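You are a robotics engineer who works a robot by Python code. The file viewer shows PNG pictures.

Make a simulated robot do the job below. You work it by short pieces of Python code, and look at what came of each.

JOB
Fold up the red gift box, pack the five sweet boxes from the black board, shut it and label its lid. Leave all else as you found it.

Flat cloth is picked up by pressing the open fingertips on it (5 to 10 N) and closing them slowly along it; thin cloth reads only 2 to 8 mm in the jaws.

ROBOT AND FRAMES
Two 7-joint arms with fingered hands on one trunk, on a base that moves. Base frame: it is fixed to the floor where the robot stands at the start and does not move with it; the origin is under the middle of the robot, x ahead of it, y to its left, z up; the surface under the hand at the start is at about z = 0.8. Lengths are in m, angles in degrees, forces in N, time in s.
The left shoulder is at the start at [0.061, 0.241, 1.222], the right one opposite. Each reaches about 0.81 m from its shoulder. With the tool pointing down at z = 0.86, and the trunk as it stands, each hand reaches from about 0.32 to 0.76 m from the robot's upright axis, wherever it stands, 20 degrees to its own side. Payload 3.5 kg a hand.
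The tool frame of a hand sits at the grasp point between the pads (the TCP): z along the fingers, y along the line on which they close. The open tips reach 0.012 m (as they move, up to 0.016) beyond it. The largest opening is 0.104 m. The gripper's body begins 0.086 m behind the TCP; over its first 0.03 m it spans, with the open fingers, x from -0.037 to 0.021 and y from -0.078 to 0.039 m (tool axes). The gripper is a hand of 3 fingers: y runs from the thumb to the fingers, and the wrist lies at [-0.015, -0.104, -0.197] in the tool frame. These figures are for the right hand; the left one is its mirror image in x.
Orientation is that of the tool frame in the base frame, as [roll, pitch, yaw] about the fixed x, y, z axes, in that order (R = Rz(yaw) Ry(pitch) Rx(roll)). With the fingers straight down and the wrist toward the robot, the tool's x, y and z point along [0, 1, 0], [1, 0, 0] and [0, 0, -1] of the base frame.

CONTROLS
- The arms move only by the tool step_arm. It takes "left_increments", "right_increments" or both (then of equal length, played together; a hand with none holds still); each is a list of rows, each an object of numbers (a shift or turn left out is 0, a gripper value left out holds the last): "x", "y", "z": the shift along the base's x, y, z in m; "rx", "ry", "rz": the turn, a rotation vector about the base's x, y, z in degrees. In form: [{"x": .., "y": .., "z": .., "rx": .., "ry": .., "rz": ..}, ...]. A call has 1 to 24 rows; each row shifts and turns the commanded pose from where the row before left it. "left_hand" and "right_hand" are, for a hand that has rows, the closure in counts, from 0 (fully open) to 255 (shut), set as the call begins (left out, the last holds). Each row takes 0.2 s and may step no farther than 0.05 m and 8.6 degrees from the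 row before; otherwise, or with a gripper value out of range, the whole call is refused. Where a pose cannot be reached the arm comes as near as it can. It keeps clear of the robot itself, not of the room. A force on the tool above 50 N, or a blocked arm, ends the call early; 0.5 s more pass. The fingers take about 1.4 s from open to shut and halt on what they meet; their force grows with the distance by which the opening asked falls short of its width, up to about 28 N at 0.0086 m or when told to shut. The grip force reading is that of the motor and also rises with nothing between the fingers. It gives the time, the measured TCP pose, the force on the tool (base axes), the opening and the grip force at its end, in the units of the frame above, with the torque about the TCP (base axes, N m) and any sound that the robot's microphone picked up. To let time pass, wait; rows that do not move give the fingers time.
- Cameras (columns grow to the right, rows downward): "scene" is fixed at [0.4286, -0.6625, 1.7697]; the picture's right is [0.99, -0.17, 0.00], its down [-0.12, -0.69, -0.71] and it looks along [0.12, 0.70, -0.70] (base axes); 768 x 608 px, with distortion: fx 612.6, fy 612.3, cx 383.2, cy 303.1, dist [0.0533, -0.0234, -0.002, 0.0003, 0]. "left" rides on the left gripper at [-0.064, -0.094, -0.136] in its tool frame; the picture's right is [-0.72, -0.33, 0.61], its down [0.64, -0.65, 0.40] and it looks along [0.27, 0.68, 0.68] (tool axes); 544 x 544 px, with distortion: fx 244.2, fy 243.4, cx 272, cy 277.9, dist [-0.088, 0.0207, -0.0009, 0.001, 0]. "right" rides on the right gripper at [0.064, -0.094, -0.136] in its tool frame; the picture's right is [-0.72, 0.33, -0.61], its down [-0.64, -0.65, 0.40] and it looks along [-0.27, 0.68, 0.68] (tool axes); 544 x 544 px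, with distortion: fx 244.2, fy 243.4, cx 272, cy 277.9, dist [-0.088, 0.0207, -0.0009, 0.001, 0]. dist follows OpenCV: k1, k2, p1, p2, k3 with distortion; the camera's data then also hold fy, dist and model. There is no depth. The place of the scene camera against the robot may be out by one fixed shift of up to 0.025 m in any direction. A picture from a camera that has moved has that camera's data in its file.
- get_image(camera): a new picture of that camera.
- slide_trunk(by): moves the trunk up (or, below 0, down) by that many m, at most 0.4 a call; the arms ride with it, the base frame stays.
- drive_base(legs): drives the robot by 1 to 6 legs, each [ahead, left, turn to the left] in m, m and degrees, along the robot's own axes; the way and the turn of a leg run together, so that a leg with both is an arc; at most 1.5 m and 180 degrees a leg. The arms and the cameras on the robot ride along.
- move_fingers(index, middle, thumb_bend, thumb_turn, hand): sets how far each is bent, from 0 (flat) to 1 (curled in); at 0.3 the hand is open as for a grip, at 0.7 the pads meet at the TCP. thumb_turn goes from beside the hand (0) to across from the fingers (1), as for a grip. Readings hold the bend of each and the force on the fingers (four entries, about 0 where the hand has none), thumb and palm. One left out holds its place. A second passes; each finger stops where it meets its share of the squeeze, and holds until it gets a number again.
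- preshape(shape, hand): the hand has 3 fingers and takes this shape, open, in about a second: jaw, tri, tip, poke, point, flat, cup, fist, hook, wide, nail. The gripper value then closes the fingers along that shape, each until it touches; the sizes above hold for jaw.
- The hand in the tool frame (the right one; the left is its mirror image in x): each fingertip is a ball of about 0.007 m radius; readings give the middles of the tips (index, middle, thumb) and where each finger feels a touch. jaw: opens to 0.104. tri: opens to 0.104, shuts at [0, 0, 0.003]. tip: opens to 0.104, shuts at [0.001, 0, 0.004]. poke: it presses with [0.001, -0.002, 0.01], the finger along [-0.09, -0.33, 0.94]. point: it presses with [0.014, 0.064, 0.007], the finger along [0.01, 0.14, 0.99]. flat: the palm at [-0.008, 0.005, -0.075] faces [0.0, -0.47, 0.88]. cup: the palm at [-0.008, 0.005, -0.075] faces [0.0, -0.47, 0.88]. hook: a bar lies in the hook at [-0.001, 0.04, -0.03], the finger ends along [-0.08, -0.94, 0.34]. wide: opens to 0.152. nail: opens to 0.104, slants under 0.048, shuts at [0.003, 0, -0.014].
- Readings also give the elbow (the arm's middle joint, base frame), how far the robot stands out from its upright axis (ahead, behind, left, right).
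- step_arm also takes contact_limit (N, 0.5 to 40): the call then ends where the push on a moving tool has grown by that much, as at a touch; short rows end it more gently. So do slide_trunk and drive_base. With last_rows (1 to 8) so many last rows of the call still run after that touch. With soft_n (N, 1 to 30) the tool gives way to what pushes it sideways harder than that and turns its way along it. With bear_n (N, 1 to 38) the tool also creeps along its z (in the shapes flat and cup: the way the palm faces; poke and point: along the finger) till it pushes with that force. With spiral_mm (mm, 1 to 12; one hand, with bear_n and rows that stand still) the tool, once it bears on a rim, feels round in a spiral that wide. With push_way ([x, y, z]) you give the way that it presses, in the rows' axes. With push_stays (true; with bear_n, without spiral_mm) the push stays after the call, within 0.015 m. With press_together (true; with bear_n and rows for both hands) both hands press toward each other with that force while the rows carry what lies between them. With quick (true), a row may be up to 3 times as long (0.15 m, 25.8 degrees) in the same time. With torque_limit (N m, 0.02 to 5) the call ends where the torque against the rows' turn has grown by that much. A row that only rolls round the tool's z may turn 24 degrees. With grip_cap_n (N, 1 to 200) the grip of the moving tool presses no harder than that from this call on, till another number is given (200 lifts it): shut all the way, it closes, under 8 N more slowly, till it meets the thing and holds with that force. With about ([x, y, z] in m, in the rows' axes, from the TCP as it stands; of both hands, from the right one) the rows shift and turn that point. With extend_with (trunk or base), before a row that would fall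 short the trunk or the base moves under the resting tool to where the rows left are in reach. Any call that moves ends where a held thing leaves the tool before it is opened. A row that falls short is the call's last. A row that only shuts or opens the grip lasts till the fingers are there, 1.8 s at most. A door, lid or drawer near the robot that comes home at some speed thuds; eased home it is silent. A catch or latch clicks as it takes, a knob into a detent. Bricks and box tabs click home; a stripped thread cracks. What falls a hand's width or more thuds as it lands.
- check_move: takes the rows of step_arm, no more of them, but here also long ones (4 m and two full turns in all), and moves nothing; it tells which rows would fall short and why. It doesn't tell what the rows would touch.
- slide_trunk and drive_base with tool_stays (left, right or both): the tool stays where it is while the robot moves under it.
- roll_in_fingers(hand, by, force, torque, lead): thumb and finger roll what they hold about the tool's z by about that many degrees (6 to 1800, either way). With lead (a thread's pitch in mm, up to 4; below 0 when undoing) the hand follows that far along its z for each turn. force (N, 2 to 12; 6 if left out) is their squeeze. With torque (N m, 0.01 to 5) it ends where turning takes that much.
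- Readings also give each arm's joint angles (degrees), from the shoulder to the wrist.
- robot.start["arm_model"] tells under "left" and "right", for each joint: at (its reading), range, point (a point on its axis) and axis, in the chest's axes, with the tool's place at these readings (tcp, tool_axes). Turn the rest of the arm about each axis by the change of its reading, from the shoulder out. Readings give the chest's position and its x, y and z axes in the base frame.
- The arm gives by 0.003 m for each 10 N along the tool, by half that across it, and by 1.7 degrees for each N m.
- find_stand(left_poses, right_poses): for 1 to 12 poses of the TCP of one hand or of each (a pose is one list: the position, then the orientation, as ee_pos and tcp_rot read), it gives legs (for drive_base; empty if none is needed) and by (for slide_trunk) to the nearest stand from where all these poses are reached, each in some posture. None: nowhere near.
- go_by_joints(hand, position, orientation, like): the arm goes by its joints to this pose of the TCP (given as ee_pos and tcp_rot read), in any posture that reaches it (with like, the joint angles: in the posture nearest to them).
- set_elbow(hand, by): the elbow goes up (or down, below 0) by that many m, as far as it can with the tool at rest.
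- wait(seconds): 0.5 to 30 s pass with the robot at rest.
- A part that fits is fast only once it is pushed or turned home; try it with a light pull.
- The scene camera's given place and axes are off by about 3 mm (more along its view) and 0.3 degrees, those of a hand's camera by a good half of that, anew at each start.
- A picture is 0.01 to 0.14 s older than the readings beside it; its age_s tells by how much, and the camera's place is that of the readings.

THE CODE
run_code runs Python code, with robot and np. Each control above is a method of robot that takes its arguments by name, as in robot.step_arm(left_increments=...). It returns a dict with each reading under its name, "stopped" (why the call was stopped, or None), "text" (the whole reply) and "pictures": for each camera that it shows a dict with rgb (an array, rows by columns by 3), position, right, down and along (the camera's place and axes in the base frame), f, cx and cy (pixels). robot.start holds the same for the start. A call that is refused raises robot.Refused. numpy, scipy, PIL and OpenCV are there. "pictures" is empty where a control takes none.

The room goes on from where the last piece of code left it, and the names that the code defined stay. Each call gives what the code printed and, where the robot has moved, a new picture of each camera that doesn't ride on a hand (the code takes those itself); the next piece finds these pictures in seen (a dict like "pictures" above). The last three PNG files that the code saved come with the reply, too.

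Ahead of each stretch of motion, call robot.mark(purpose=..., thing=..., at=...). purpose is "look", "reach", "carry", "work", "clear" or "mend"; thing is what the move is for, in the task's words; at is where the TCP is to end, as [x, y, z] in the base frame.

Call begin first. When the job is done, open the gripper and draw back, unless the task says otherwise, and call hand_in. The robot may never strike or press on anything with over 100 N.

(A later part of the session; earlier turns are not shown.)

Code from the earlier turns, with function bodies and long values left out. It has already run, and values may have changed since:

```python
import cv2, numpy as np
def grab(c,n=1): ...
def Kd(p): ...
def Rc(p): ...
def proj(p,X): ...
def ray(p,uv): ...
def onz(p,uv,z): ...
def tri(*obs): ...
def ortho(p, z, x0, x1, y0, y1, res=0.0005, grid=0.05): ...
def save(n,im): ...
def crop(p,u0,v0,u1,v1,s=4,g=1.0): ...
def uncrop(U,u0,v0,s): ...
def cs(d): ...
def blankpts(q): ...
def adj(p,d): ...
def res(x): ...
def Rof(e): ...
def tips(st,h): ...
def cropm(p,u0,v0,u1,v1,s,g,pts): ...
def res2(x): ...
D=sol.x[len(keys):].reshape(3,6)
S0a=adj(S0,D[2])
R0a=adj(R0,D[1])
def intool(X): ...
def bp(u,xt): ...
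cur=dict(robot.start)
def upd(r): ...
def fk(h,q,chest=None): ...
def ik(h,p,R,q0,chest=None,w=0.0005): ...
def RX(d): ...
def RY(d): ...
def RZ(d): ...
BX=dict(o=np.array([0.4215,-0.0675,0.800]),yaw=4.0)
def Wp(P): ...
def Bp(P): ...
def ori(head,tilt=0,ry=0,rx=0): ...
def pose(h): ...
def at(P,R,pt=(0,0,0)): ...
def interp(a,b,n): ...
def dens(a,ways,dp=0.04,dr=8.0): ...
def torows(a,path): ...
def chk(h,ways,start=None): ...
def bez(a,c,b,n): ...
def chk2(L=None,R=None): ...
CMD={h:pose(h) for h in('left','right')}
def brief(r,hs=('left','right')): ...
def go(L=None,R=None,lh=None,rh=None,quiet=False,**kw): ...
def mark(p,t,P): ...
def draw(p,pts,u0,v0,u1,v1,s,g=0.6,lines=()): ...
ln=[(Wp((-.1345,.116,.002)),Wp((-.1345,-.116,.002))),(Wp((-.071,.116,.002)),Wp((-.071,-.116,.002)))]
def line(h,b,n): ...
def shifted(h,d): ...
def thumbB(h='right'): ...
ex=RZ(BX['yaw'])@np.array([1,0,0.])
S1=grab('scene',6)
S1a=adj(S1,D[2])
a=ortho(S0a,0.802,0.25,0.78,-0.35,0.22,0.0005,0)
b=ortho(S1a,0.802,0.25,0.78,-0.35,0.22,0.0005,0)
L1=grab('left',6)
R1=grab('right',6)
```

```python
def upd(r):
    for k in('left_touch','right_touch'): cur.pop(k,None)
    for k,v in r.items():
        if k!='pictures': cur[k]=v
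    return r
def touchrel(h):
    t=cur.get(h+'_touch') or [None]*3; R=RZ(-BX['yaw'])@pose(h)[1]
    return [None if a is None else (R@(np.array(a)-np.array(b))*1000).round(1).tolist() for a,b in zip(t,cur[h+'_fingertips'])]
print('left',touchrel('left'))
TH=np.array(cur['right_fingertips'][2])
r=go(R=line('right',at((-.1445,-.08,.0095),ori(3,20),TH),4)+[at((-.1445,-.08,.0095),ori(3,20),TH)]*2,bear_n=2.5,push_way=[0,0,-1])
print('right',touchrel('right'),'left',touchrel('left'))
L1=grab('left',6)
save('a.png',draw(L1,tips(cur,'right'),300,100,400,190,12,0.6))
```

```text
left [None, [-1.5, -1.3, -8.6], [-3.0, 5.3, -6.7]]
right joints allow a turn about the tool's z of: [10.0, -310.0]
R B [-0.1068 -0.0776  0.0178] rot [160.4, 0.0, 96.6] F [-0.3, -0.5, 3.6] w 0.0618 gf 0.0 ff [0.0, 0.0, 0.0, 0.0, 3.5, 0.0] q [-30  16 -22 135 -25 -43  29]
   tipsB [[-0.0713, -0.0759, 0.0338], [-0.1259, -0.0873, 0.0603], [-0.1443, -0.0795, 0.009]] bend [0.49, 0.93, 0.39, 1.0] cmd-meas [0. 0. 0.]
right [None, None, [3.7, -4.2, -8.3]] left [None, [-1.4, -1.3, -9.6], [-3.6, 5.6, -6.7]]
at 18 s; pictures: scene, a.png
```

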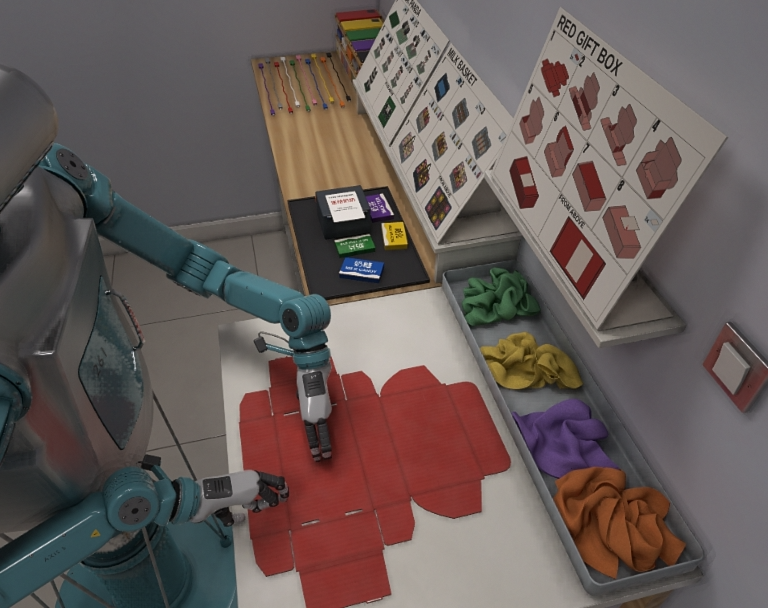

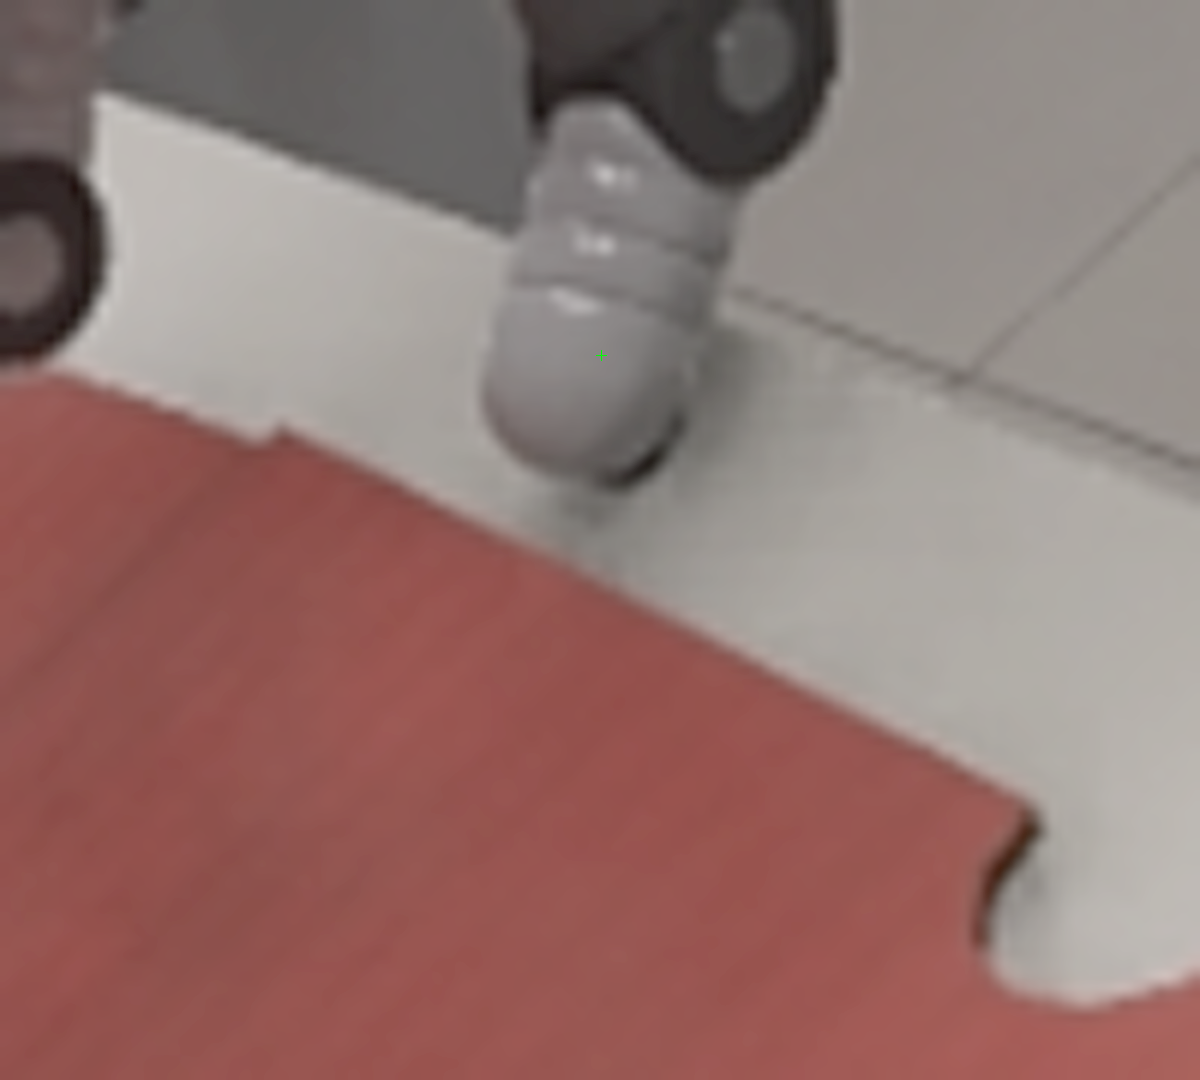

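```python
t0=thumbB()
path=[at((t0[0]+.0014*k,t0[1],t0[2]),ori(min(3+2*k,10),max(20-1.5*k,16)),TH) for k in range(1,9)]
path+=[path[-1]]
mark('work','front wall: get the nail under its edge',path[-1][0])
r=go(R=path,bear_n=2.5,push_way=[0,0,-1])
print('right',touchrel('right'),cur['right_fingertips'],cur['left_wrist_force'])
L1=grab('left',6)
save('a.png',draw(L1,tips(cur,'right'),300,100,400,190,12,0.6))
```

```text
right joints allow a turn about the tool's z of: [20.0, -300.0]
R B [-0.0955 -0.0729  0.016 ] rot [164.0, 0.0, 104.5] F [-5.9, -1.2, 3.3] w 0.0618 gf 0.2 ff [0.0, 0.0, 0.1, 0.0, 6.9, 0.0] q [-22  23 -24 134 -12 -49  25]
   tipsB [[-0.0597, -0.0662, 0.0298], [-0.1104, -0.0846, 0.0597], [-0.1338, -0.0798, 0.0092]] bend [0.49, 0.93, 0.38, 1.0] cmd-meas [0. 0. 0.]
right [None, None, [1.8, -0.6, -7.9]] [[0.0001, 0.0388, -0.0032], [-0.0088, -0.0041, -0.0466], [0.0002, -0.0393, -0.0042]] [-0.5, -2.2, 20.3]
at 20 s; pictures: scene, a.png
```

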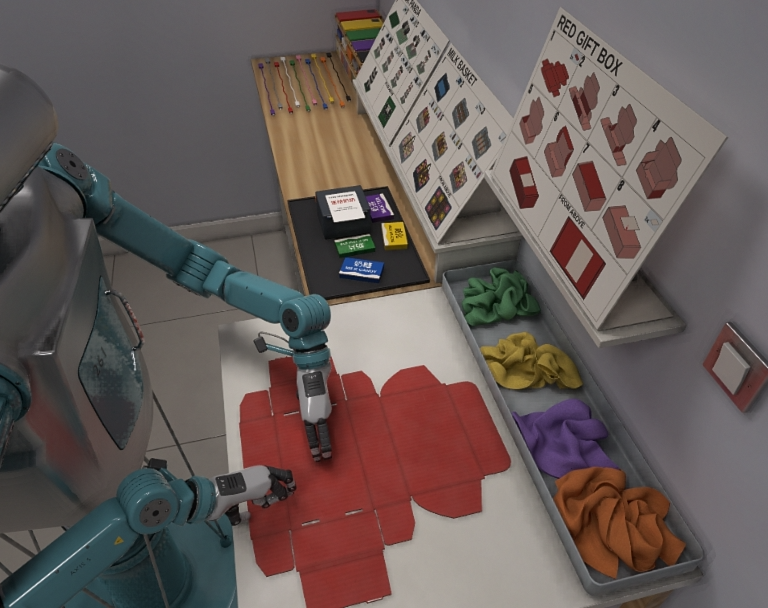

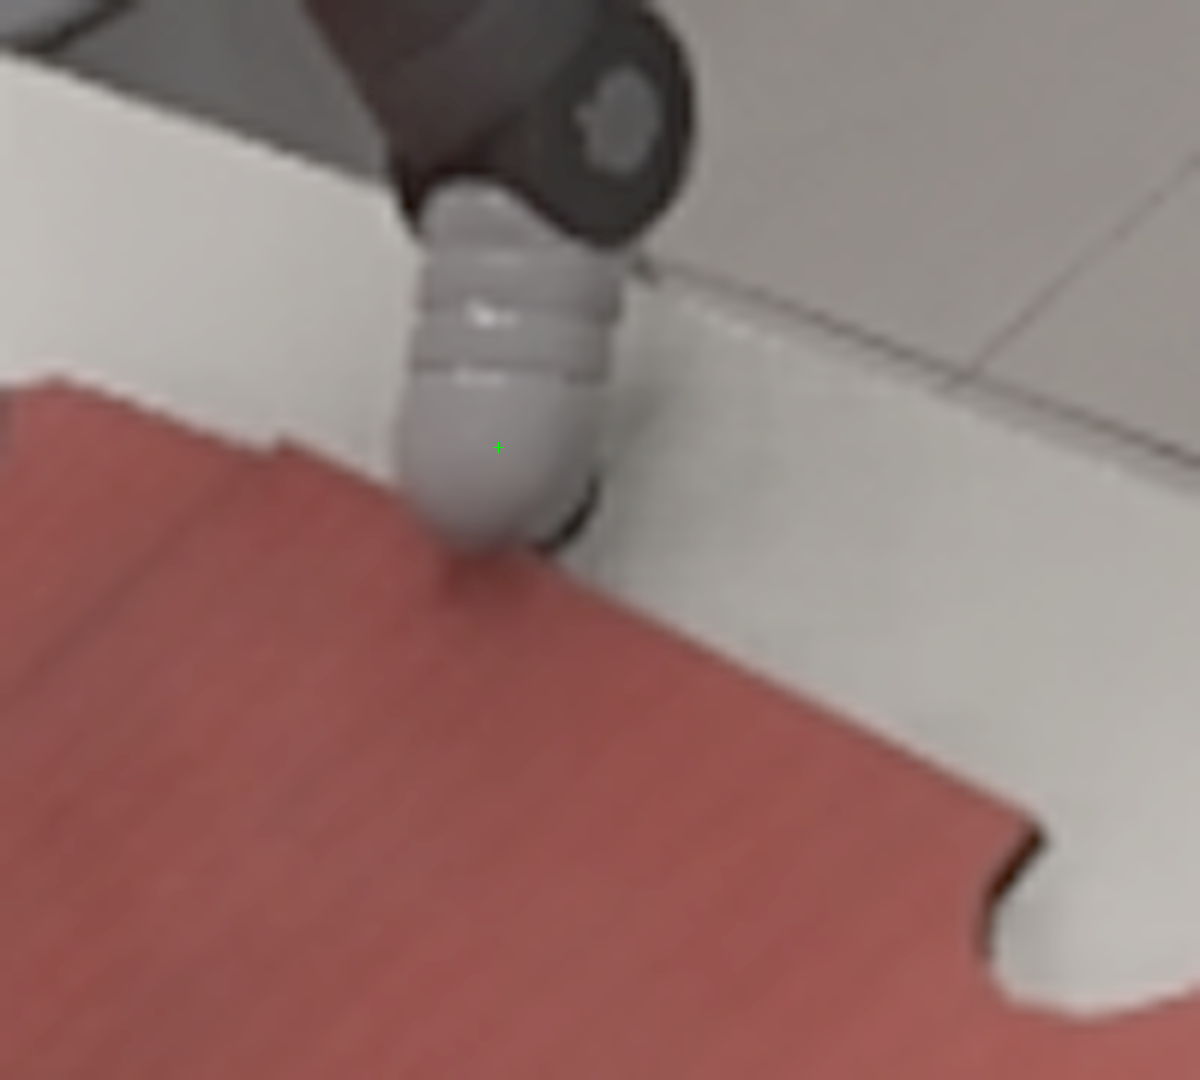

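```python
base0=CMD['right']
def arcrel(t,rr=0.064,extra=0.001):
    c,s=cs(t); return (base0[0]+RZ(BX['yaw'])@np.array([rr-(rr-extra)*c,0,(rr-extra)*s]),base0[1])
path=[arcrel(t) for t in(1.5,3,5,8,12,16,20)]
mark('work','front wall: raise it',path[-1][0])
r=go(R=path)
print('right',touchrel('right'),cur['right_fingertips'],cur['left_wrist_force'])
L1=grab('left',4); R1=grab('right',4)
save('a.png',draw(L1,tips(cur,'right'),260,70,460,240,6,0.6,ln))
save('c.png',draw(R1,tips(cur,'right'),0,80,400,440,3,0.7,ln))
```

```text
right joints allow a turn about the tool's z of: [20.0, -310.0]
R B [-0.0893 -0.0732  0.0369] rot [164.0, 0.0, 104.5] F [0.5, -0.4, 0.1] w 0.062 gf 0.1 ff [0.0, 0.0, 0.0, 0.0, 0.0, 0.1] q [-20  24 -24 138 -10 -54  24]
   tipsB [[-0.0535, -0.0665, 0.0507], [-0.1042, -0.085, 0.0806], [-0.1275, -0.0805, 0.0316]] bend [0.49, 0.93, 0.38, 1.0] cmd-meas [-0.0014  0.0002  0.0006]
right [None, None, None] [[0.0001, 0.0388, -0.0032], [-0.0088, -0.0041, -0.0466], [-0.0002, -0.0388, -0.0056]] [0.7, -1.2, 19.4]
at 22 s; pictures: scene, a.png, c.png
```

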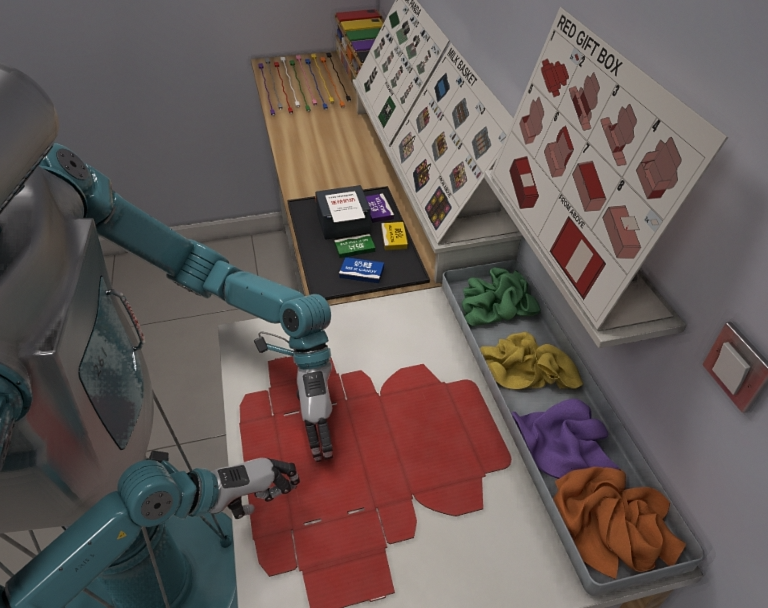

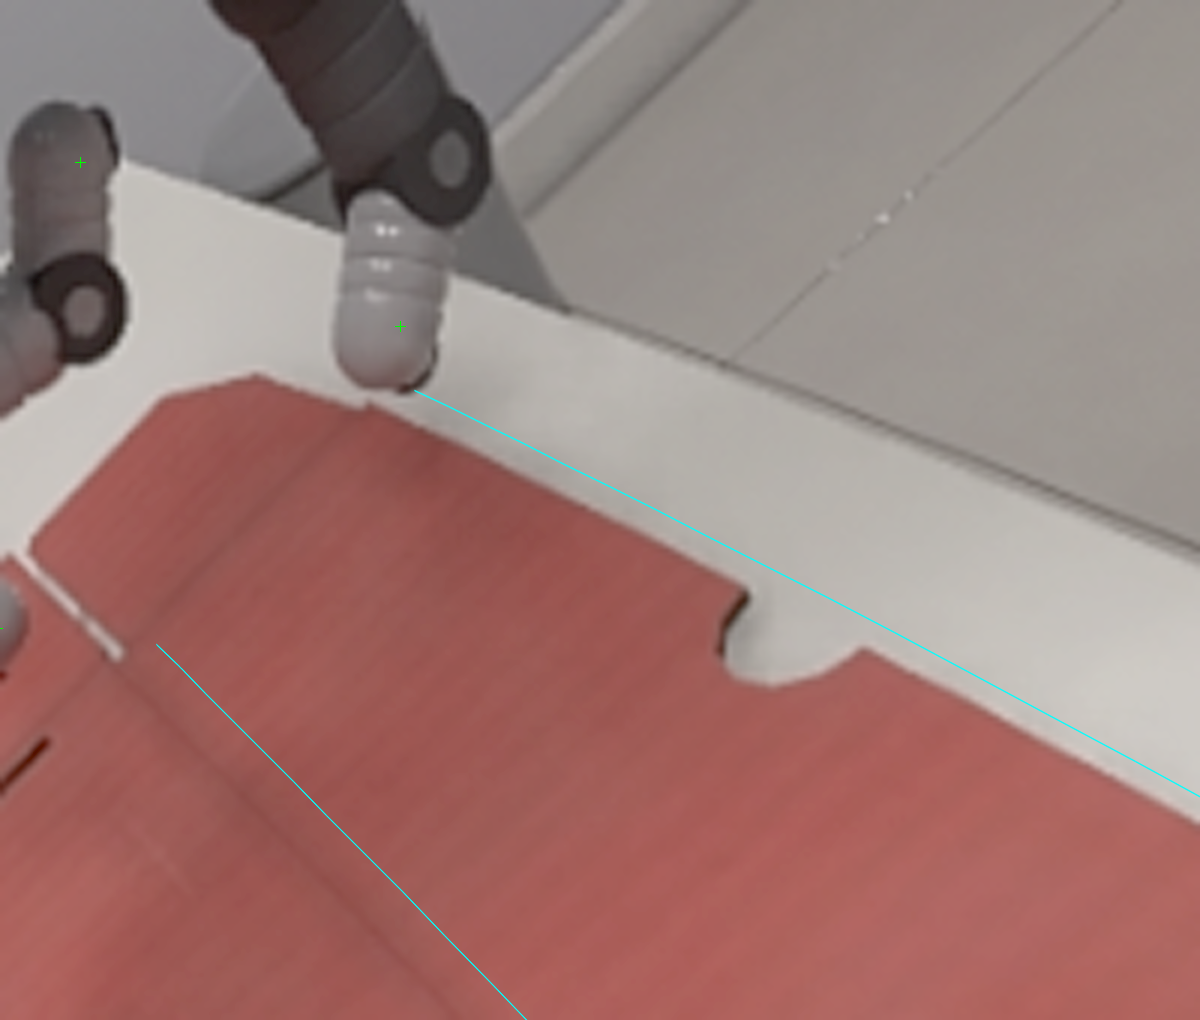

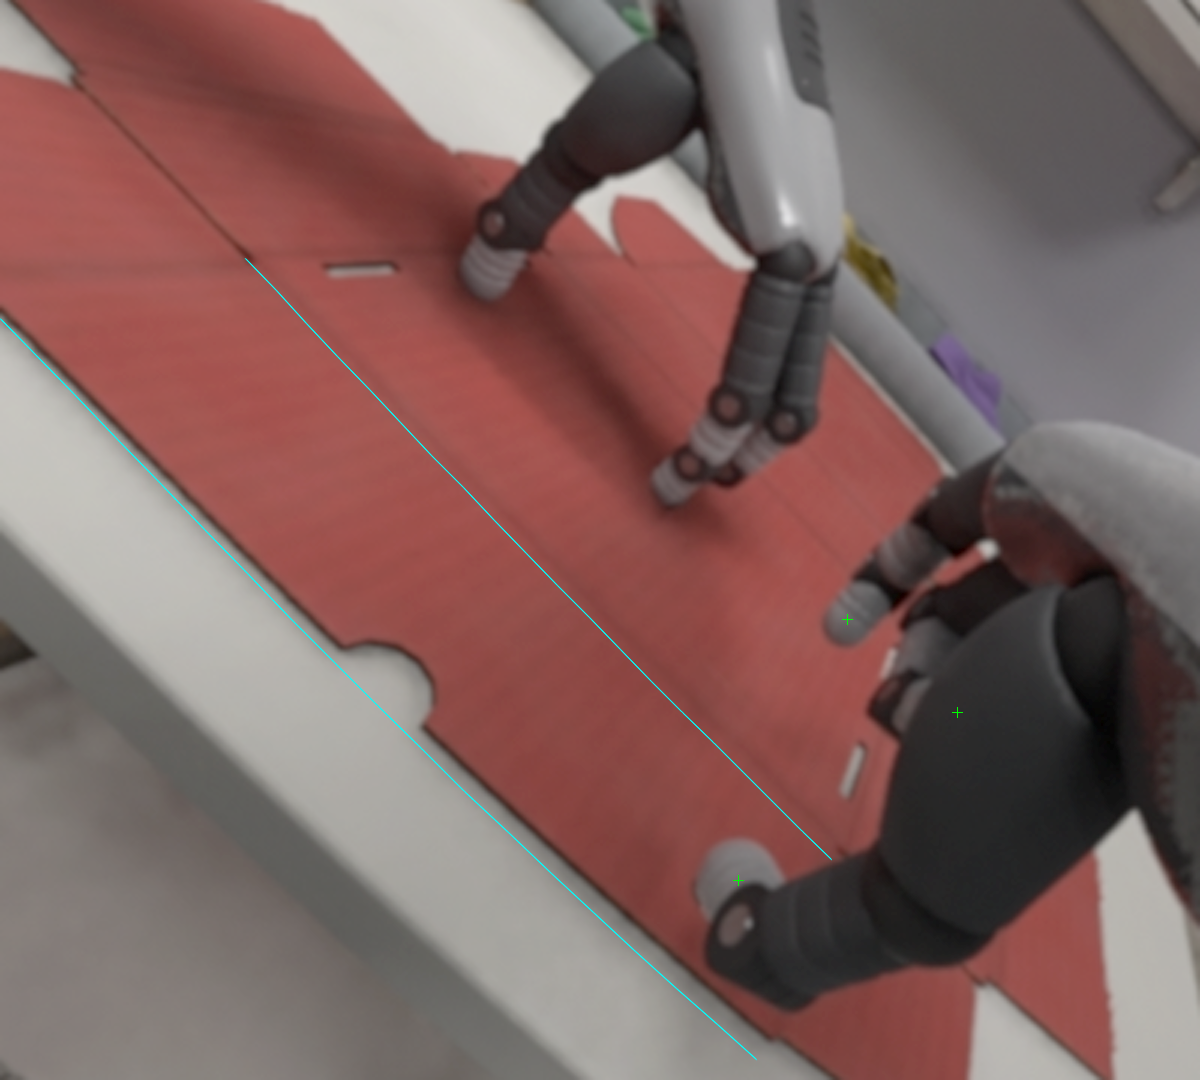

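```python
S1=grab('scene',6); S1a=adj(S1,D[2])
save('a.png',ortho(S1a,0.802,0.15,0.8,-0.35,0.35,0.0006))
# table edge from first pictures
te=np.array([onz(S0a,np.array(u)/2-.25,0.8005)[0] for u in[(436,650),(452,880),(474,1200)]]); print(te.round(4))
te2=np.array([onz(R0a,np.array(u)/2-.25,0.8005)[0] for u in[(0,843),(433,1001)]]); print(te2.round(4))
FT=np.array([-0.002,0.105,-0.02])
sv=dict(BX)
for back in(0.05,0.08,0.11):
    BX['o']=sv['o']+RZ(4.3)@np.array([-.131,.06,0]); BX['yaw']=4.3
    ch=(np.array(cur['chest position'])-[back,0,0],np.array(cur['chest axes']).T)
    print('back',back,BX['o'].round(3))
    T={'right':[('front45',at((-.12,-.08,-.012),ori(45,20),FT)),('front60',at((-.12,-.08,-.012),ori(60,20),FT)),('frontEnd',at((-.06,-.08,.05),ori(60,20),FT)),
      ('dust50',at((.21,-.125,.01),ori(50,17),FT)),('dust70',at((.21,-.125,.01),ori(70,17),FT)),('dustEnd',at((.0,-.125,.14),ori(80,25),FT)),('ear',at((.09,-.165,.035),ori(80,12),FT)),
      ('side',at((-.05,-.235,-.012),ori(70,20),FT)),('sidetop',at((0,-.125,.12),ori(90,20),FT)),('pinch',at((0,-.113,.03),ori(90,0)))],
      'left':[('hold',at((0.005,.04,.012),ori(-90,0,-10))),('hold59',at((-.025,.045,.012),ori(-59,0))),('tip',at((-.025,.045,.012),ori(-59,0,-18)))]}
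    for h in T:
        for n,(p,R) in T[h]:
            q,e,er=ik(h,p,R,[20,25,-20,90,50,-70,-40],ch); pts=fk(h,q,ch)[2]
            print('  ',h,n,q.round(0),round(e,4),round(er,1),'elbow',pts[3].round(2),'wrist',pts[5].round(2),'d',np.linalg.norm(pts[5]-pts[1]).round(3))
BX.update(sv)
```

```text
[[ 0.2371  0.3031  0.8005]
 [ 0.2565  0.0049  0.8005]
 [ 0.2759 -0.2805  0.8005]]
[[ 0.2701 -0.1985  0.8005]
 [ 0.2857 -0.4128  0.8005]]
back 0.05 [ 0.286 -0.017  0.8  ]
   right front45 [-40.  53. -29. 118.  48.   5. -37.] 0.0 0.0 elbow [-0.11 -0.47  1.07] wrist [ 0.01 -0.31  0.88] d 0.347
   right front60 [ -4.  70. -65. 115.  39.  11. -19.] 0.0 0.0 elbow [-0.   -0.51  1.09] wrist [ 0.07 -0.34  0.88] d 0.36
   right frontEnd [-32.  52. -11. 125.  86. -30. -68.] 0.0 0.0 elbow [-0.09 -0.47  1.06] wrist [ 0.13 -0.34  0.94] d 0.319
   right dust50 [ 17.  21.  -8.  80.  70. -58. -65.] 0.0 0.0 elbow [ 0.09 -0.35  0.95] wrist [ 0.37 -0.34  0.92] d 0.48
   right dust70 [ 37.  20. -10.  50.  77. -76. -92.] 0.0 0.0 elbow [ 0.18 -0.34  0.99] wrist [ 0.45 -0.37  0.92] d 0.55
   right dustEnd [ -1.  31.  10. 110.  94. -91. -74.] 0.0 0.0 elbow [ 0.01 -0.4   0.96] wrist [ 0.28 -0.41  1.01] d 0.382
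   right ear [ 21.  36. -11.  80.  86. -84. -85.] 0.0 0.0 elbow [ 0.1  -0.41  0.99] wrist [ 0.38 -0.42  0.96] d 0.482
   right side [ -15.   37.   12.   84.  100.  -79. -105.] 0.0 0.0 elbow [-0.05 -0.43  0.99] wrist [ 0.2  -0.51  0.88] d 0.47
   right sidetop [  9.  35.   1. 102.  93. -95. -78.] 0.0 0.0 elbow [ 0.05 -0.41  0.98] wrist [ 0.33 -0.4   1.01] d 0.411
   right pinch [ 18.  31. -28. 114.  65. -86. -54.] 0.0 0.0 elbow [ 0.09 -0.38  0.97] wrist [ 0.32 -0.23  1.03] d 0.364
   left hold [ 14.  18. -40. 118.  36. -76. -41.] 0.0 0.0 elbow [0.07 0.32 0.94] wrist [0.26 0.13 1.01] d 0.349
   left hold59 [  2.  13. -37. 126.  16. -77. -12.] 0.0 0.0 elbow [0.01 0.29 0.92] wrist [0.21 0.12 1.01] d 0.316
   left tip [-15.   8. -34. 129.  -0. -59. -28.] 0.0 0.0 elbow [-0.08  0.27  0.93] wrist [0.15 0.12 0.99] d 0.302
back 0.08 [ 0.286 -0.017  0.8  ]
   right front45 [-35.  53. -29. 118.  51.   1. -38.] 0.0 0.0 elbow [-0.13 -0.47  1.06] wrist [ 0.01 -0.31  0.88] d 0.348
   right front60 [-30.  52. -21. 113. 104. -23. -93.] 0.0 0.0 elbow [-0.11 -0.47  1.05] wrist [ 0.07 -0.34  0.88] d 0.367
   right frontEnd [-27.  41.  -5. 122.  82. -44. -67.] 0.0 0.0 elbow [-0.12 -0.44  1.01] wrist [ 0.13 -0.34  0.94] d 0.332
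   right dust50 [ 24.  19.  -9.  72.  70. -59. -68.] 0.0 0.0 elbow [ 0.09 -0.34  0.96] wrist [ 0.37 -0.34  0.92] d 0.503
   right dust70 [  48.   16.   -7.   31.   73.  -76. -101.] 0.0 0.0 elbow [ 0.2  -0.32  1.02] wrist [ 0.45 -0.37  0.92] d 0.574
   right dustEnd [  6.  31.   7. 104.  93. -91. -74.] 0.0 0.0 elbow [ 0.01 -0.4   0.97] wrist [ 0.28 -0.41  1.01] d 0.404
   right ear [ 28.  32. -11.  71.  83. -86. -87.] 0.0 0.0 elbow [ 0.1  -0.4   0.99] wrist [ 0.38 -0.42  0.96] d 0.505
   right side [  -7.   33.   14.   80.   93.  -84. -103.] 0.0 0.0 elbow [-0.05 -0.41  0.97] wrist [ 0.2  -0.51  0.88] d 0.483
   right sidetop [ 16.  34.  -3.  95.  93. -95. -79.] 0.0 0.0 elbow [ 0.05 -0.41  0.98] wrist [ 0.33 -0.4   1.01] d 0.434
   right pinch [ 23.  29. -28. 108.  66. -87. -56.] 0.0 0.0 elbow [ 0.08 -0.37  0.97] wrist [ 0.32 -0.23  1.03] d 0.39
   left hold [ 18.  17. -39. 112.  39. -76. -43.] 0.0 0.0 elbow [0.06 0.31 0.94] wrist [0.26 0.13 1.01] d 0.371
   left hold59 [  8.  14. -38. 121.  20. -77. -11.] 0.0 0.0 elbow [0.01 0.3  0.93] wrist [0.21 0.12 1.01] d 0.336
   left tip [ -9.   8. -34. 126.   3. -60. -26.] 0.0 0.0 elbow [-0.07  0.27  0.93] wrist [0.15 0.12 0.99] d 0.317
back 0.11 [ 0.286 -0.017  0.8  ]
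   right front45 [-30.  52. -30. 117.  56.  -3. -39.] 0.0 0.0 elbow [-0.15 -0.47  1.05] wrist [ 0.01 -0.31  0.88] d 0.352
   right front60 [-24.  50. -22. 111. 100. -26. -87.] 0.0 0.0 elbow [-0.13 -0.46  1.04] wrist [ 0.07 -0.34  0.88] d 0.375
   right frontEnd [-20.  34.  -2. 119.  79. -53. -66.] 0.0 0.0 elbow [-0.14 -0.41  0.98] wrist [ 0.13 -0.34  0.94] d 0.346
   right dust50 [ 30.  17.  -9.  62.  70. -59. -72.] 0.0 0.0 elbow [ 0.09 -0.33  0.97] wrist [ 0.37 -0.34  0.92] d 0.526
   right dust70 [  60.   15.  -22.   11.   87.  -70. -109.] 0.0078 2.3 elbow [ 0.2  -0.31  1.07] wrist [ 0.44 -0.37  0.92] d 0.583
   right dustEnd [ 13.  31.   4.  97.  92. -91. -75.] 0.0 0.0 elbow [ 0.01 -0.4   0.97] wrist [ 0.28 -0.41  1.01] d 0.427
   right ear [ 35.  30. -14.  61.  82. -87. -91.] 0.0 0.0 elbow [ 0.1  -0.38  1.  ] wrist [ 0.38 -0.42  0.96] d 0.529
   right side [  -0.   34.    9.   74.   94.  -83. -103.] 0.0 0.0 elbow [-0.05 -0.41  0.97] wrist [ 0.2  -0.51  0.88] d 0.497
   right sidetop [ 23.  32.  -5.  88.  90. -97. -81.] 0.0 0.0 elbow [ 0.05 -0.4   0.98] wrist [ 0.33 -0.4   1.01] d 0.459
   right pinch [ 28.  26. -28. 100.  66. -88. -59.] 0.0 0.0 elbow [ 0.07 -0.36  0.97] wrist [ 0.32 -0.23  1.03] d 0.416
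   left hold [ 23.  15. -38. 106.  42. -75. -45.] 0.0 0.0 elbow [0.05 0.3  0.94] wrist [0.26 0.13 1.01] d 0.394
   left hold59 [ 10.  10. -33. 116.  22. -78. -16.] 0.0 0.0 elbow [-0.01  0.28  0.92] wrist [0.21 0.12 1.01] d 0.357
   left tip [ -3.   8. -33. 122.   6. -61. -26.] 0.0 0.0 elbow [-0.07  0.27  0.92] wrist [0.15 0.12 0.99] d 0.334
at 22 s; pictures: a.png
```

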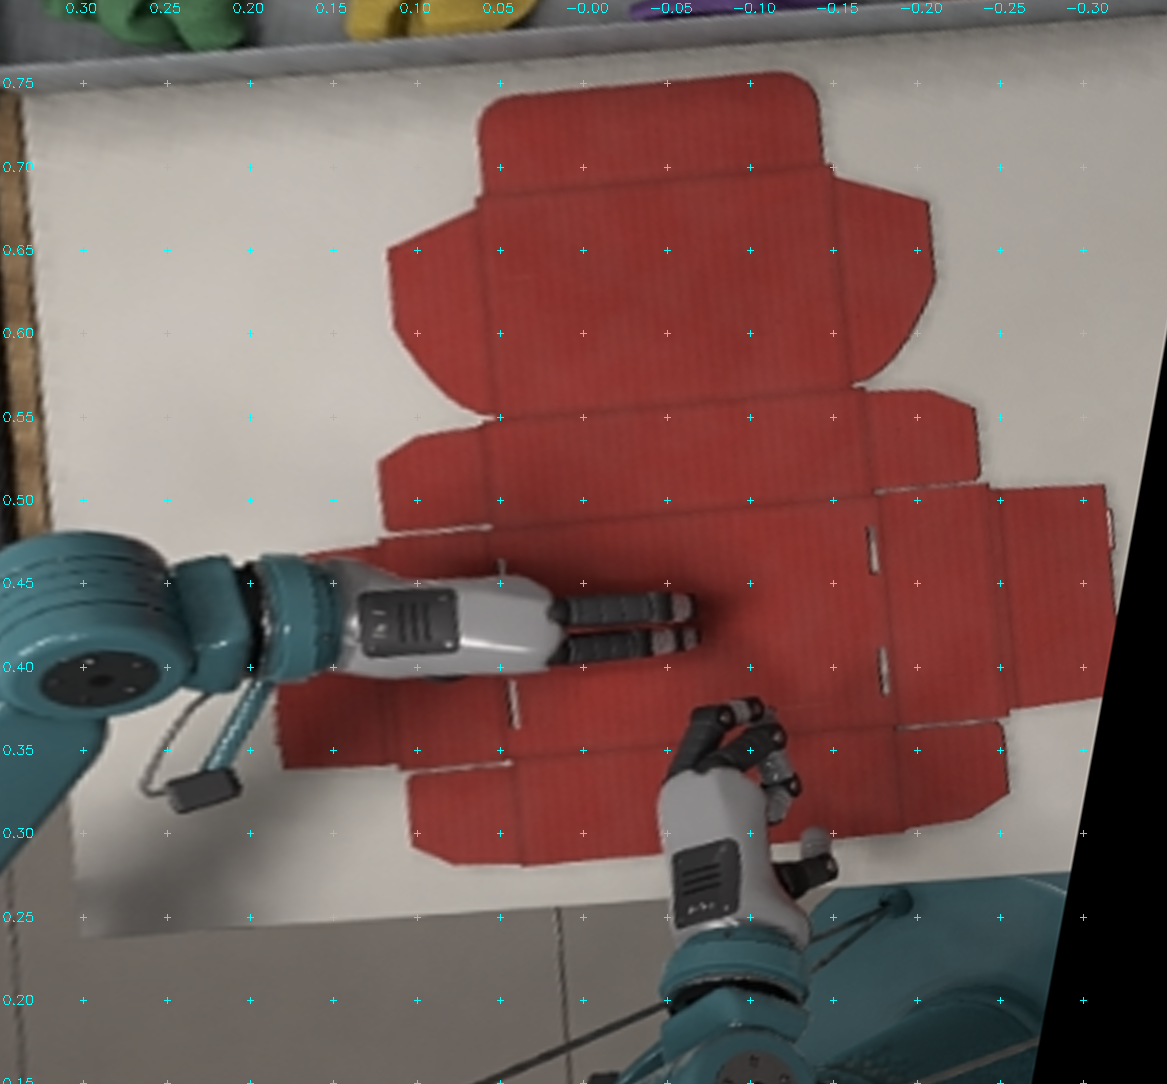

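```python
mark('reach','front wall of the red gift box, from below',[0.17,-0.21,0.82])
r=upd(robot.preshape(shape='flat',hand='right')); brief(r,['right']); print(cur['right_fingertips'])
L1=grab('left',4)
save('a.png',draw(L1,tips(cur,'right'),100,0,440,260,4,0.6))
FT=np.mean(cur['right_fingertips'][:2],0)
b=(np.array([0.225,-0.15,0.84])-ori(55,20)@FT,ori(55,20))
Rp=bez(CMD['right'],(CMD['right'][0]+b[0])/2+[0.03,-0.03,0.01],b,8)
print(chk2(R=Rp))
```

```text
R B [-0.0897 -0.0728  0.0367] rot [164.0, 0.0, 104.4] F [-0.4, 0.5, 0.0] w 0.096 gf 0.1 ff [0.1, 0.0, 0.0, 0.0, 0.1, 0.0] q [-20  24 -24 138 -10 -54  24]
   tipsB [[-0.0088, -0.047, 0.0852], [0.0029, -0.0671, 0.0763], [-0.0618, -0.0175, 0.0966]] bend [0.02, 0.05, 0.33, 0.07] cmd-meas [-0.001  -0.0002  0.0008]
[[0.0108, 0.0943, -0.0234], [-0.0111, 0.0995, -0.0127], [0.0494, 0.0525, -0.0473]]
every row is in reach
right fingertips at the last pose, as now bent (base frame): [[0.214, -0.148, 0.845], [0.237, -0.152, 0.837], [0.157, -0.169, 0.853]]
at 23 s; pictures: scene, a.png
```

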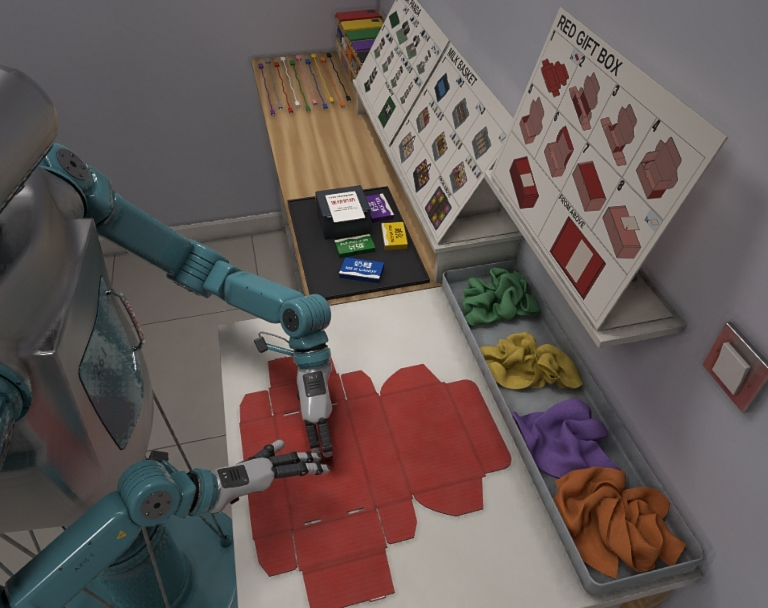

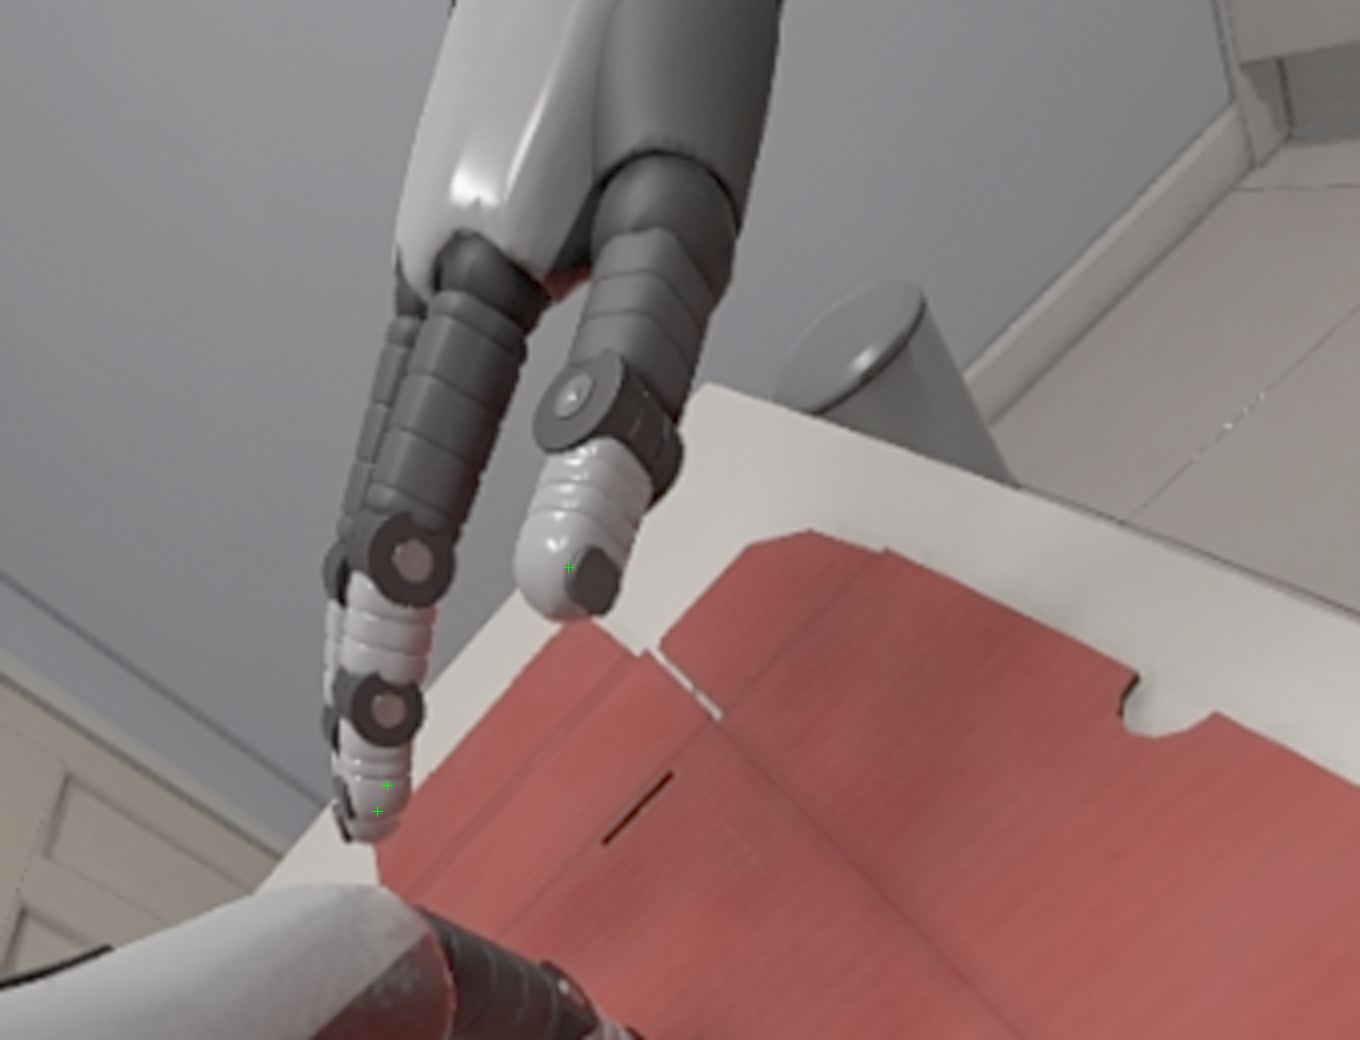

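```python
BX['o']=np.array([0.4243,-0.066,0.8005]); BX['yaw']=5.1
Lp=line('left',at((0.003,.045,.019),ori(-90,1,-10)),3)
Lp+=interp(Lp[-1],at((0.003,.045,.0145),ori(-90,1,-10)),5)
r=go(Lp,Rp,lh=0)
mark('carry','red gift box: slide it over the table edge',[0.29,0.03,0.813])
r=go(L=[CMD['left']]*3,bear_n=9,push_way=[0,0,-1],push_stays=True)
print(touchrel('left'))
def rebase(r0):
    # carry commanded poses along with the base
    x0,y0,h0=r0; x1,y1,h1=cur['robot x, y, heading']; Rz=RZ(h1-h0)
    for h in CMD: CMD[h]=(np.array([x1,y1,0])+Rz@(CMD[h][0]-np.array([x0,y0,0])),Rz@CMD[h][1])
r0=list(cur['robot x, y, heading'])
r=upd(robot.drive_base(legs=[[-0.08,0,0]])); rebase(r0); brief(r); print(cur['robot x, y, heading'],cur['chest position'])
S1=grab('scene',3); S1a=adj(S1,D[2])
save('a.png',ortho(S1a,0.802,0.1,0.75,-0.35,0.35,0.0006))
```

```text
left joints allow a turn about the tool's z of: [160.0, -60.0] | right joints allow a turn about the tool's z of: [90.0, -210.0]
L B [0.0026 0.0499 0.0114] rot [178.8, -9.7, 5.2] F [-1.6, 2.0, 13.9] w 0.0931 gf 0.1 ff [1.0, 4.8, 0.1, 0.0, 10.4, 0.0] q [ 34  15 -50  97  45 -66 -38]
   tipsB [[-0.0028, -0.0082, 0.0098], [0.0138, -0.0107, 0.0117], [0.0029, 0.1107, 0.0101]] bend [0.32, 0.29, 0.37, 0.97] cmd-meas [ 0.0008 -0.0048  0.0031]
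R B [-0.253  -0.135  -0.0121] rot [159.7, 0.1, 148.5] F [-0.6, -0.8, 0.6] w 0.0002 gf 0.0 ff [0.0, 0.1, 0.0, 0.0, 0.0, 0.0] q [-49  71 -15 125   4   9  17]
   tipsB [[-0.2143, -0.0622, 0.0438], [-0.1891, -0.0674, 0.0431], [-0.2643, -0.0823, 0.051]] bend [0.0, 0.0, 0.7, 0.0] cmd-meas [-0.0031  0.0003  0.0015]
left joints allow a turn about the tool's z of: [160.0, -60.0]
L B [0.0029 0.0475 0.0117] rot [178.5, -9.8, 5.1] F [-0.4, 0.1, 10.6] w 0.0917 gf 0.0 ff [5.6, 0.1, 0.0, 0.1, 4.2, 0.0] q [ 34  15 -50  98  45 -66 -37]
   tipsB [[-0.0015, -0.0056, 0.0075], [0.0141, -0.0071, 0.0103], [0.0054, 0.1041, 0.0104]] bend [0.35, 0.33, 0.37, 0.98] cmd-meas [0. 0. 0.]
[[-2.8, -3.2, -6.0], None, [-4.0, 6.3, -8.6]]
L B [-0.0772  0.0539  0.0131] rot [178.3, -9.5, 5.0] F [-3.8, 3.0, 13.8] w 0.0896 gf 0.2 ff [9.7, 0.0, 0.0, 0.0, 5.0, 0.0] q [ 34  15 -50  98  46 -66 -37]
   tipsB [[-0.0826, 0.0079, 0.0086], [-0.0661, -0.0049, 0.0132], [-0.0786, 0.1101, 0.0099]] bend [0.39, 0.3, 0.38, 0.97] cmd-meas [ 0.0044  0.0021 -0.0014]
R B [-0.332  -0.1288 -0.0119] rot [159.7, 0.2, 148.4] F [-0.4, -0.2, -0.3] w 0.0002 gf 0.0 ff [0.0, 0.0, 0.0, 0.0, 0.0, 0.0] q [-49  71 -16 125   4   9  17]
   tipsB [[-0.2932, -0.056, 0.044], [-0.268, -0.0612, 0.0433], [-0.3433, -0.076, 0.0511]] bend [0.0, 0.0, 0.7, 0.0] cmd-meas [-0.0006  0.0033  0.0013]
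[-0.0754, -0.0004, -0.2] [-0.0383, -0.0003, 1.2247]
at 28 s; pictures: scene, a.png
```

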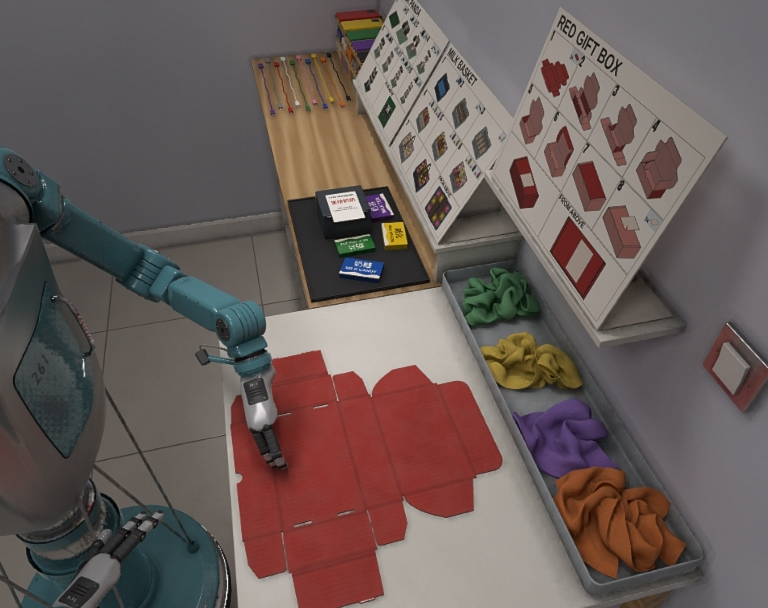

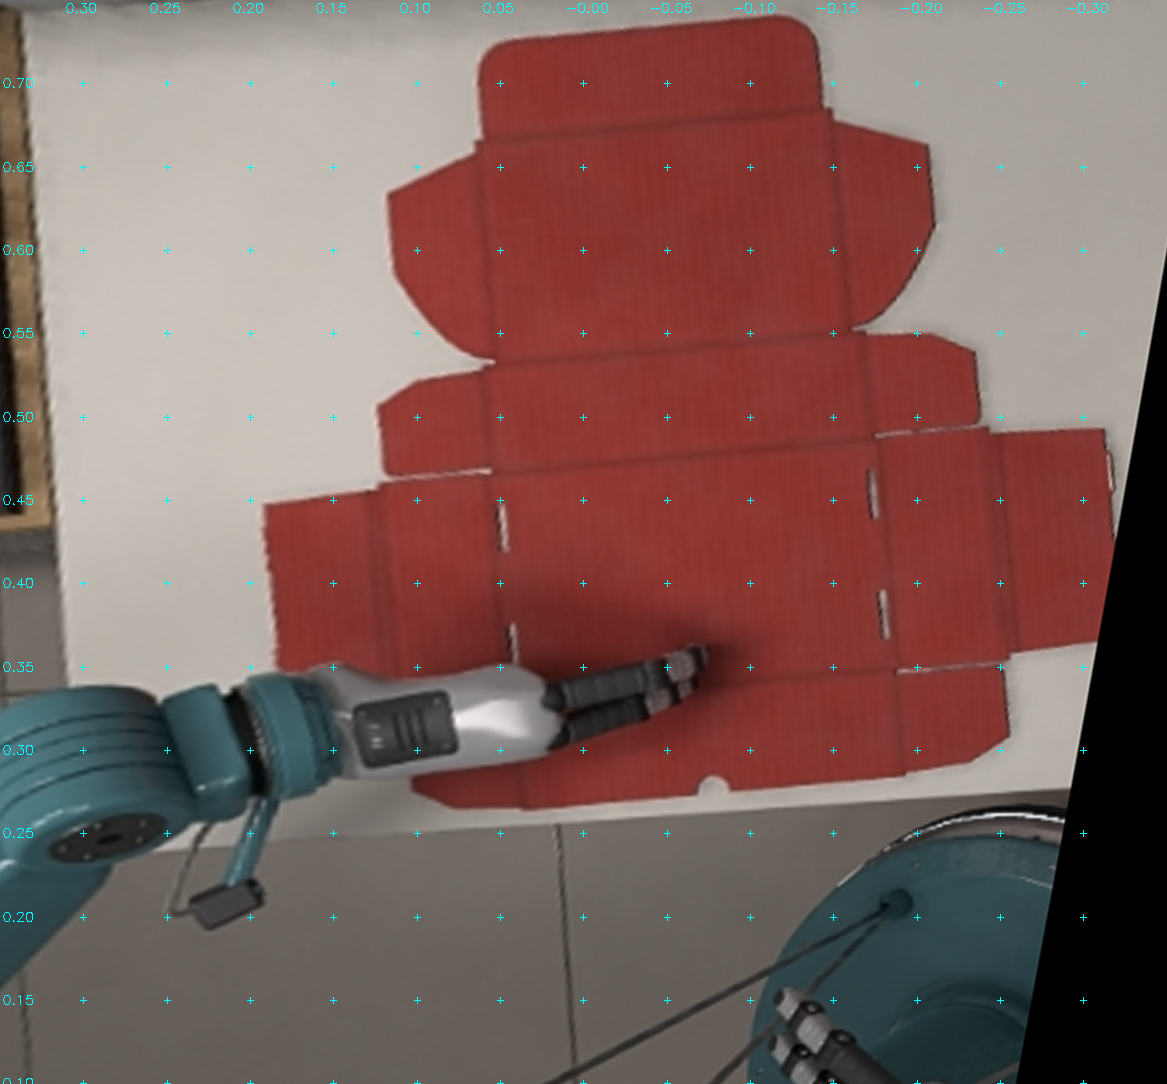

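```python
BX['o']=np.array([0.408,-0.066,0.8005]); BX['yaw']=4.9
print(cur['right_fingertips'])
mark('mend','red gift box: reseat the holding hand on its pads',Wp((0.003,.045,.012)))
CMD['left']=pose('left')
Lp=bez(CMD['left'],Wp((-.05,.05,.04)),at((0.003,.045,.024),ori(-90,0.5)),5)
r=go(L=Lp,lh=0,quiet=True)
r=upd(robot.preshape(shape='tip',hand='left')); print(cur['left_fingertips'],cur['left_bend'])
Lp=line('left',at((0.003,.045,.0135),ori(-90,0.5)),4)
r=go(L=Lp,lh=0,quiet=True); print(cur['left_fingertips'],cur['left_bend'])
r=go(L=[CMD['left']]*3,bear_n=8,push_way=[0,0,-1],push_stays=True)
print(touchrel('left'))
```

```text
[[0.0122, 0.0959, -0.0242], [-0.0111, 0.1058, -0.0197], [0.0404, 0.0553, -0.0469]]
[[-0.002, 0.0585, 0.0025], [0.0091, -0.0045, -0.0457], [-0.0001, -0.059, 0.0014]] [0.31, 0.92, 0.35, 0.97]
[[-0.002, 0.0585, 0.0025], [0.0086, -0.0041, -0.0471], [-0.0001, -0.059, 0.0014]] [0.3, 0.93, 0.35, 0.97]
left joints allow a turn about the tool's z of: [40.0, -90.0]
L B [0.0036 0.0453 0.0108] rot [179.6, -0.3, 4.9] F [-0.8, 1.1, 8.4] w 0.0963 gf 0.0 ff [3.4, 0.0, 0.1, 0.0, 5.2, 0.1] q [ 46   7 -47  71  59 -69 -48]
   tipsB [[0.003, -0.013, 0.0086], [0.0119, 0.0497, 0.0579], [0.004, 0.1051, 0.0096]] bend [0.31, 0.93, 0.35, 0.97] cmd-meas [0. 0. 0.]
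[[-0.8, 0.2, -5.5], None, [-1.3, 1.2, -6.9]]
at 32 s; pictures: scene
```

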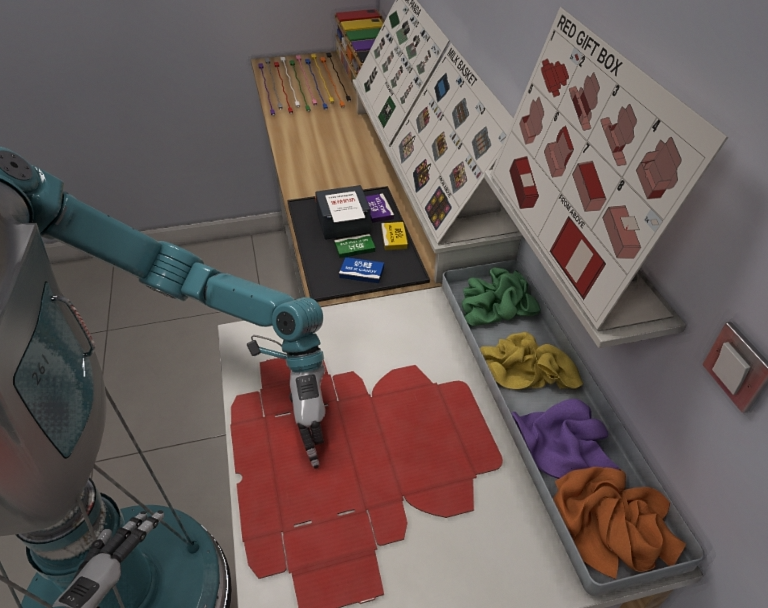

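```python
p,R=CMD['left']; pb=Bp(p); Rb=RZ(-BX['yaw'])@R
BX['o']=np.array([0.2865,-0.006,0.8005]); BX['yaw']=3.85
b=(Wp(pb),RZ(BX['yaw'])@Rb)
mark('carry','red gift box: slide it over the table edge',b[0])
r=go(L=bez(CMD['left'],(p+b[0])/2,b,12),bear_n=7,push_way=[0,0,-1],push_stays=True)
print(touchrel('left'))
S1=grab('scene',4); S1a=adj(S1,D[2])
save('a.png',ortho(S1a,0.802,0.05,0.7,-0.35,0.35,0.0006))
```

```text
left joints allow a turn about the tool's z of: [170.0, -90.0]
L B [0.0061 0.0442 0.0116] rot [180.0, -0.2, 3.8] F [2.5, -1.0, 7.7] w 0.086 gf 0.0 ff [0.0, 0.0, 0.0, 0.0, 7.4, 0.0] q [ 29  25 -47 107  55 -73 -36]
   tipsB [[0.0053, -0.0144, 0.0091], [0.0145, 0.0483, 0.0587], [0.0049, 0.0993, 0.0093]] bend [0.31, 0.93, 0.38, 0.98] cmd-meas [0. 0. 0.]
[None, None, [-2.7, 5.9, -6.5]]
at 35 s; pictures: scene, a.png
```

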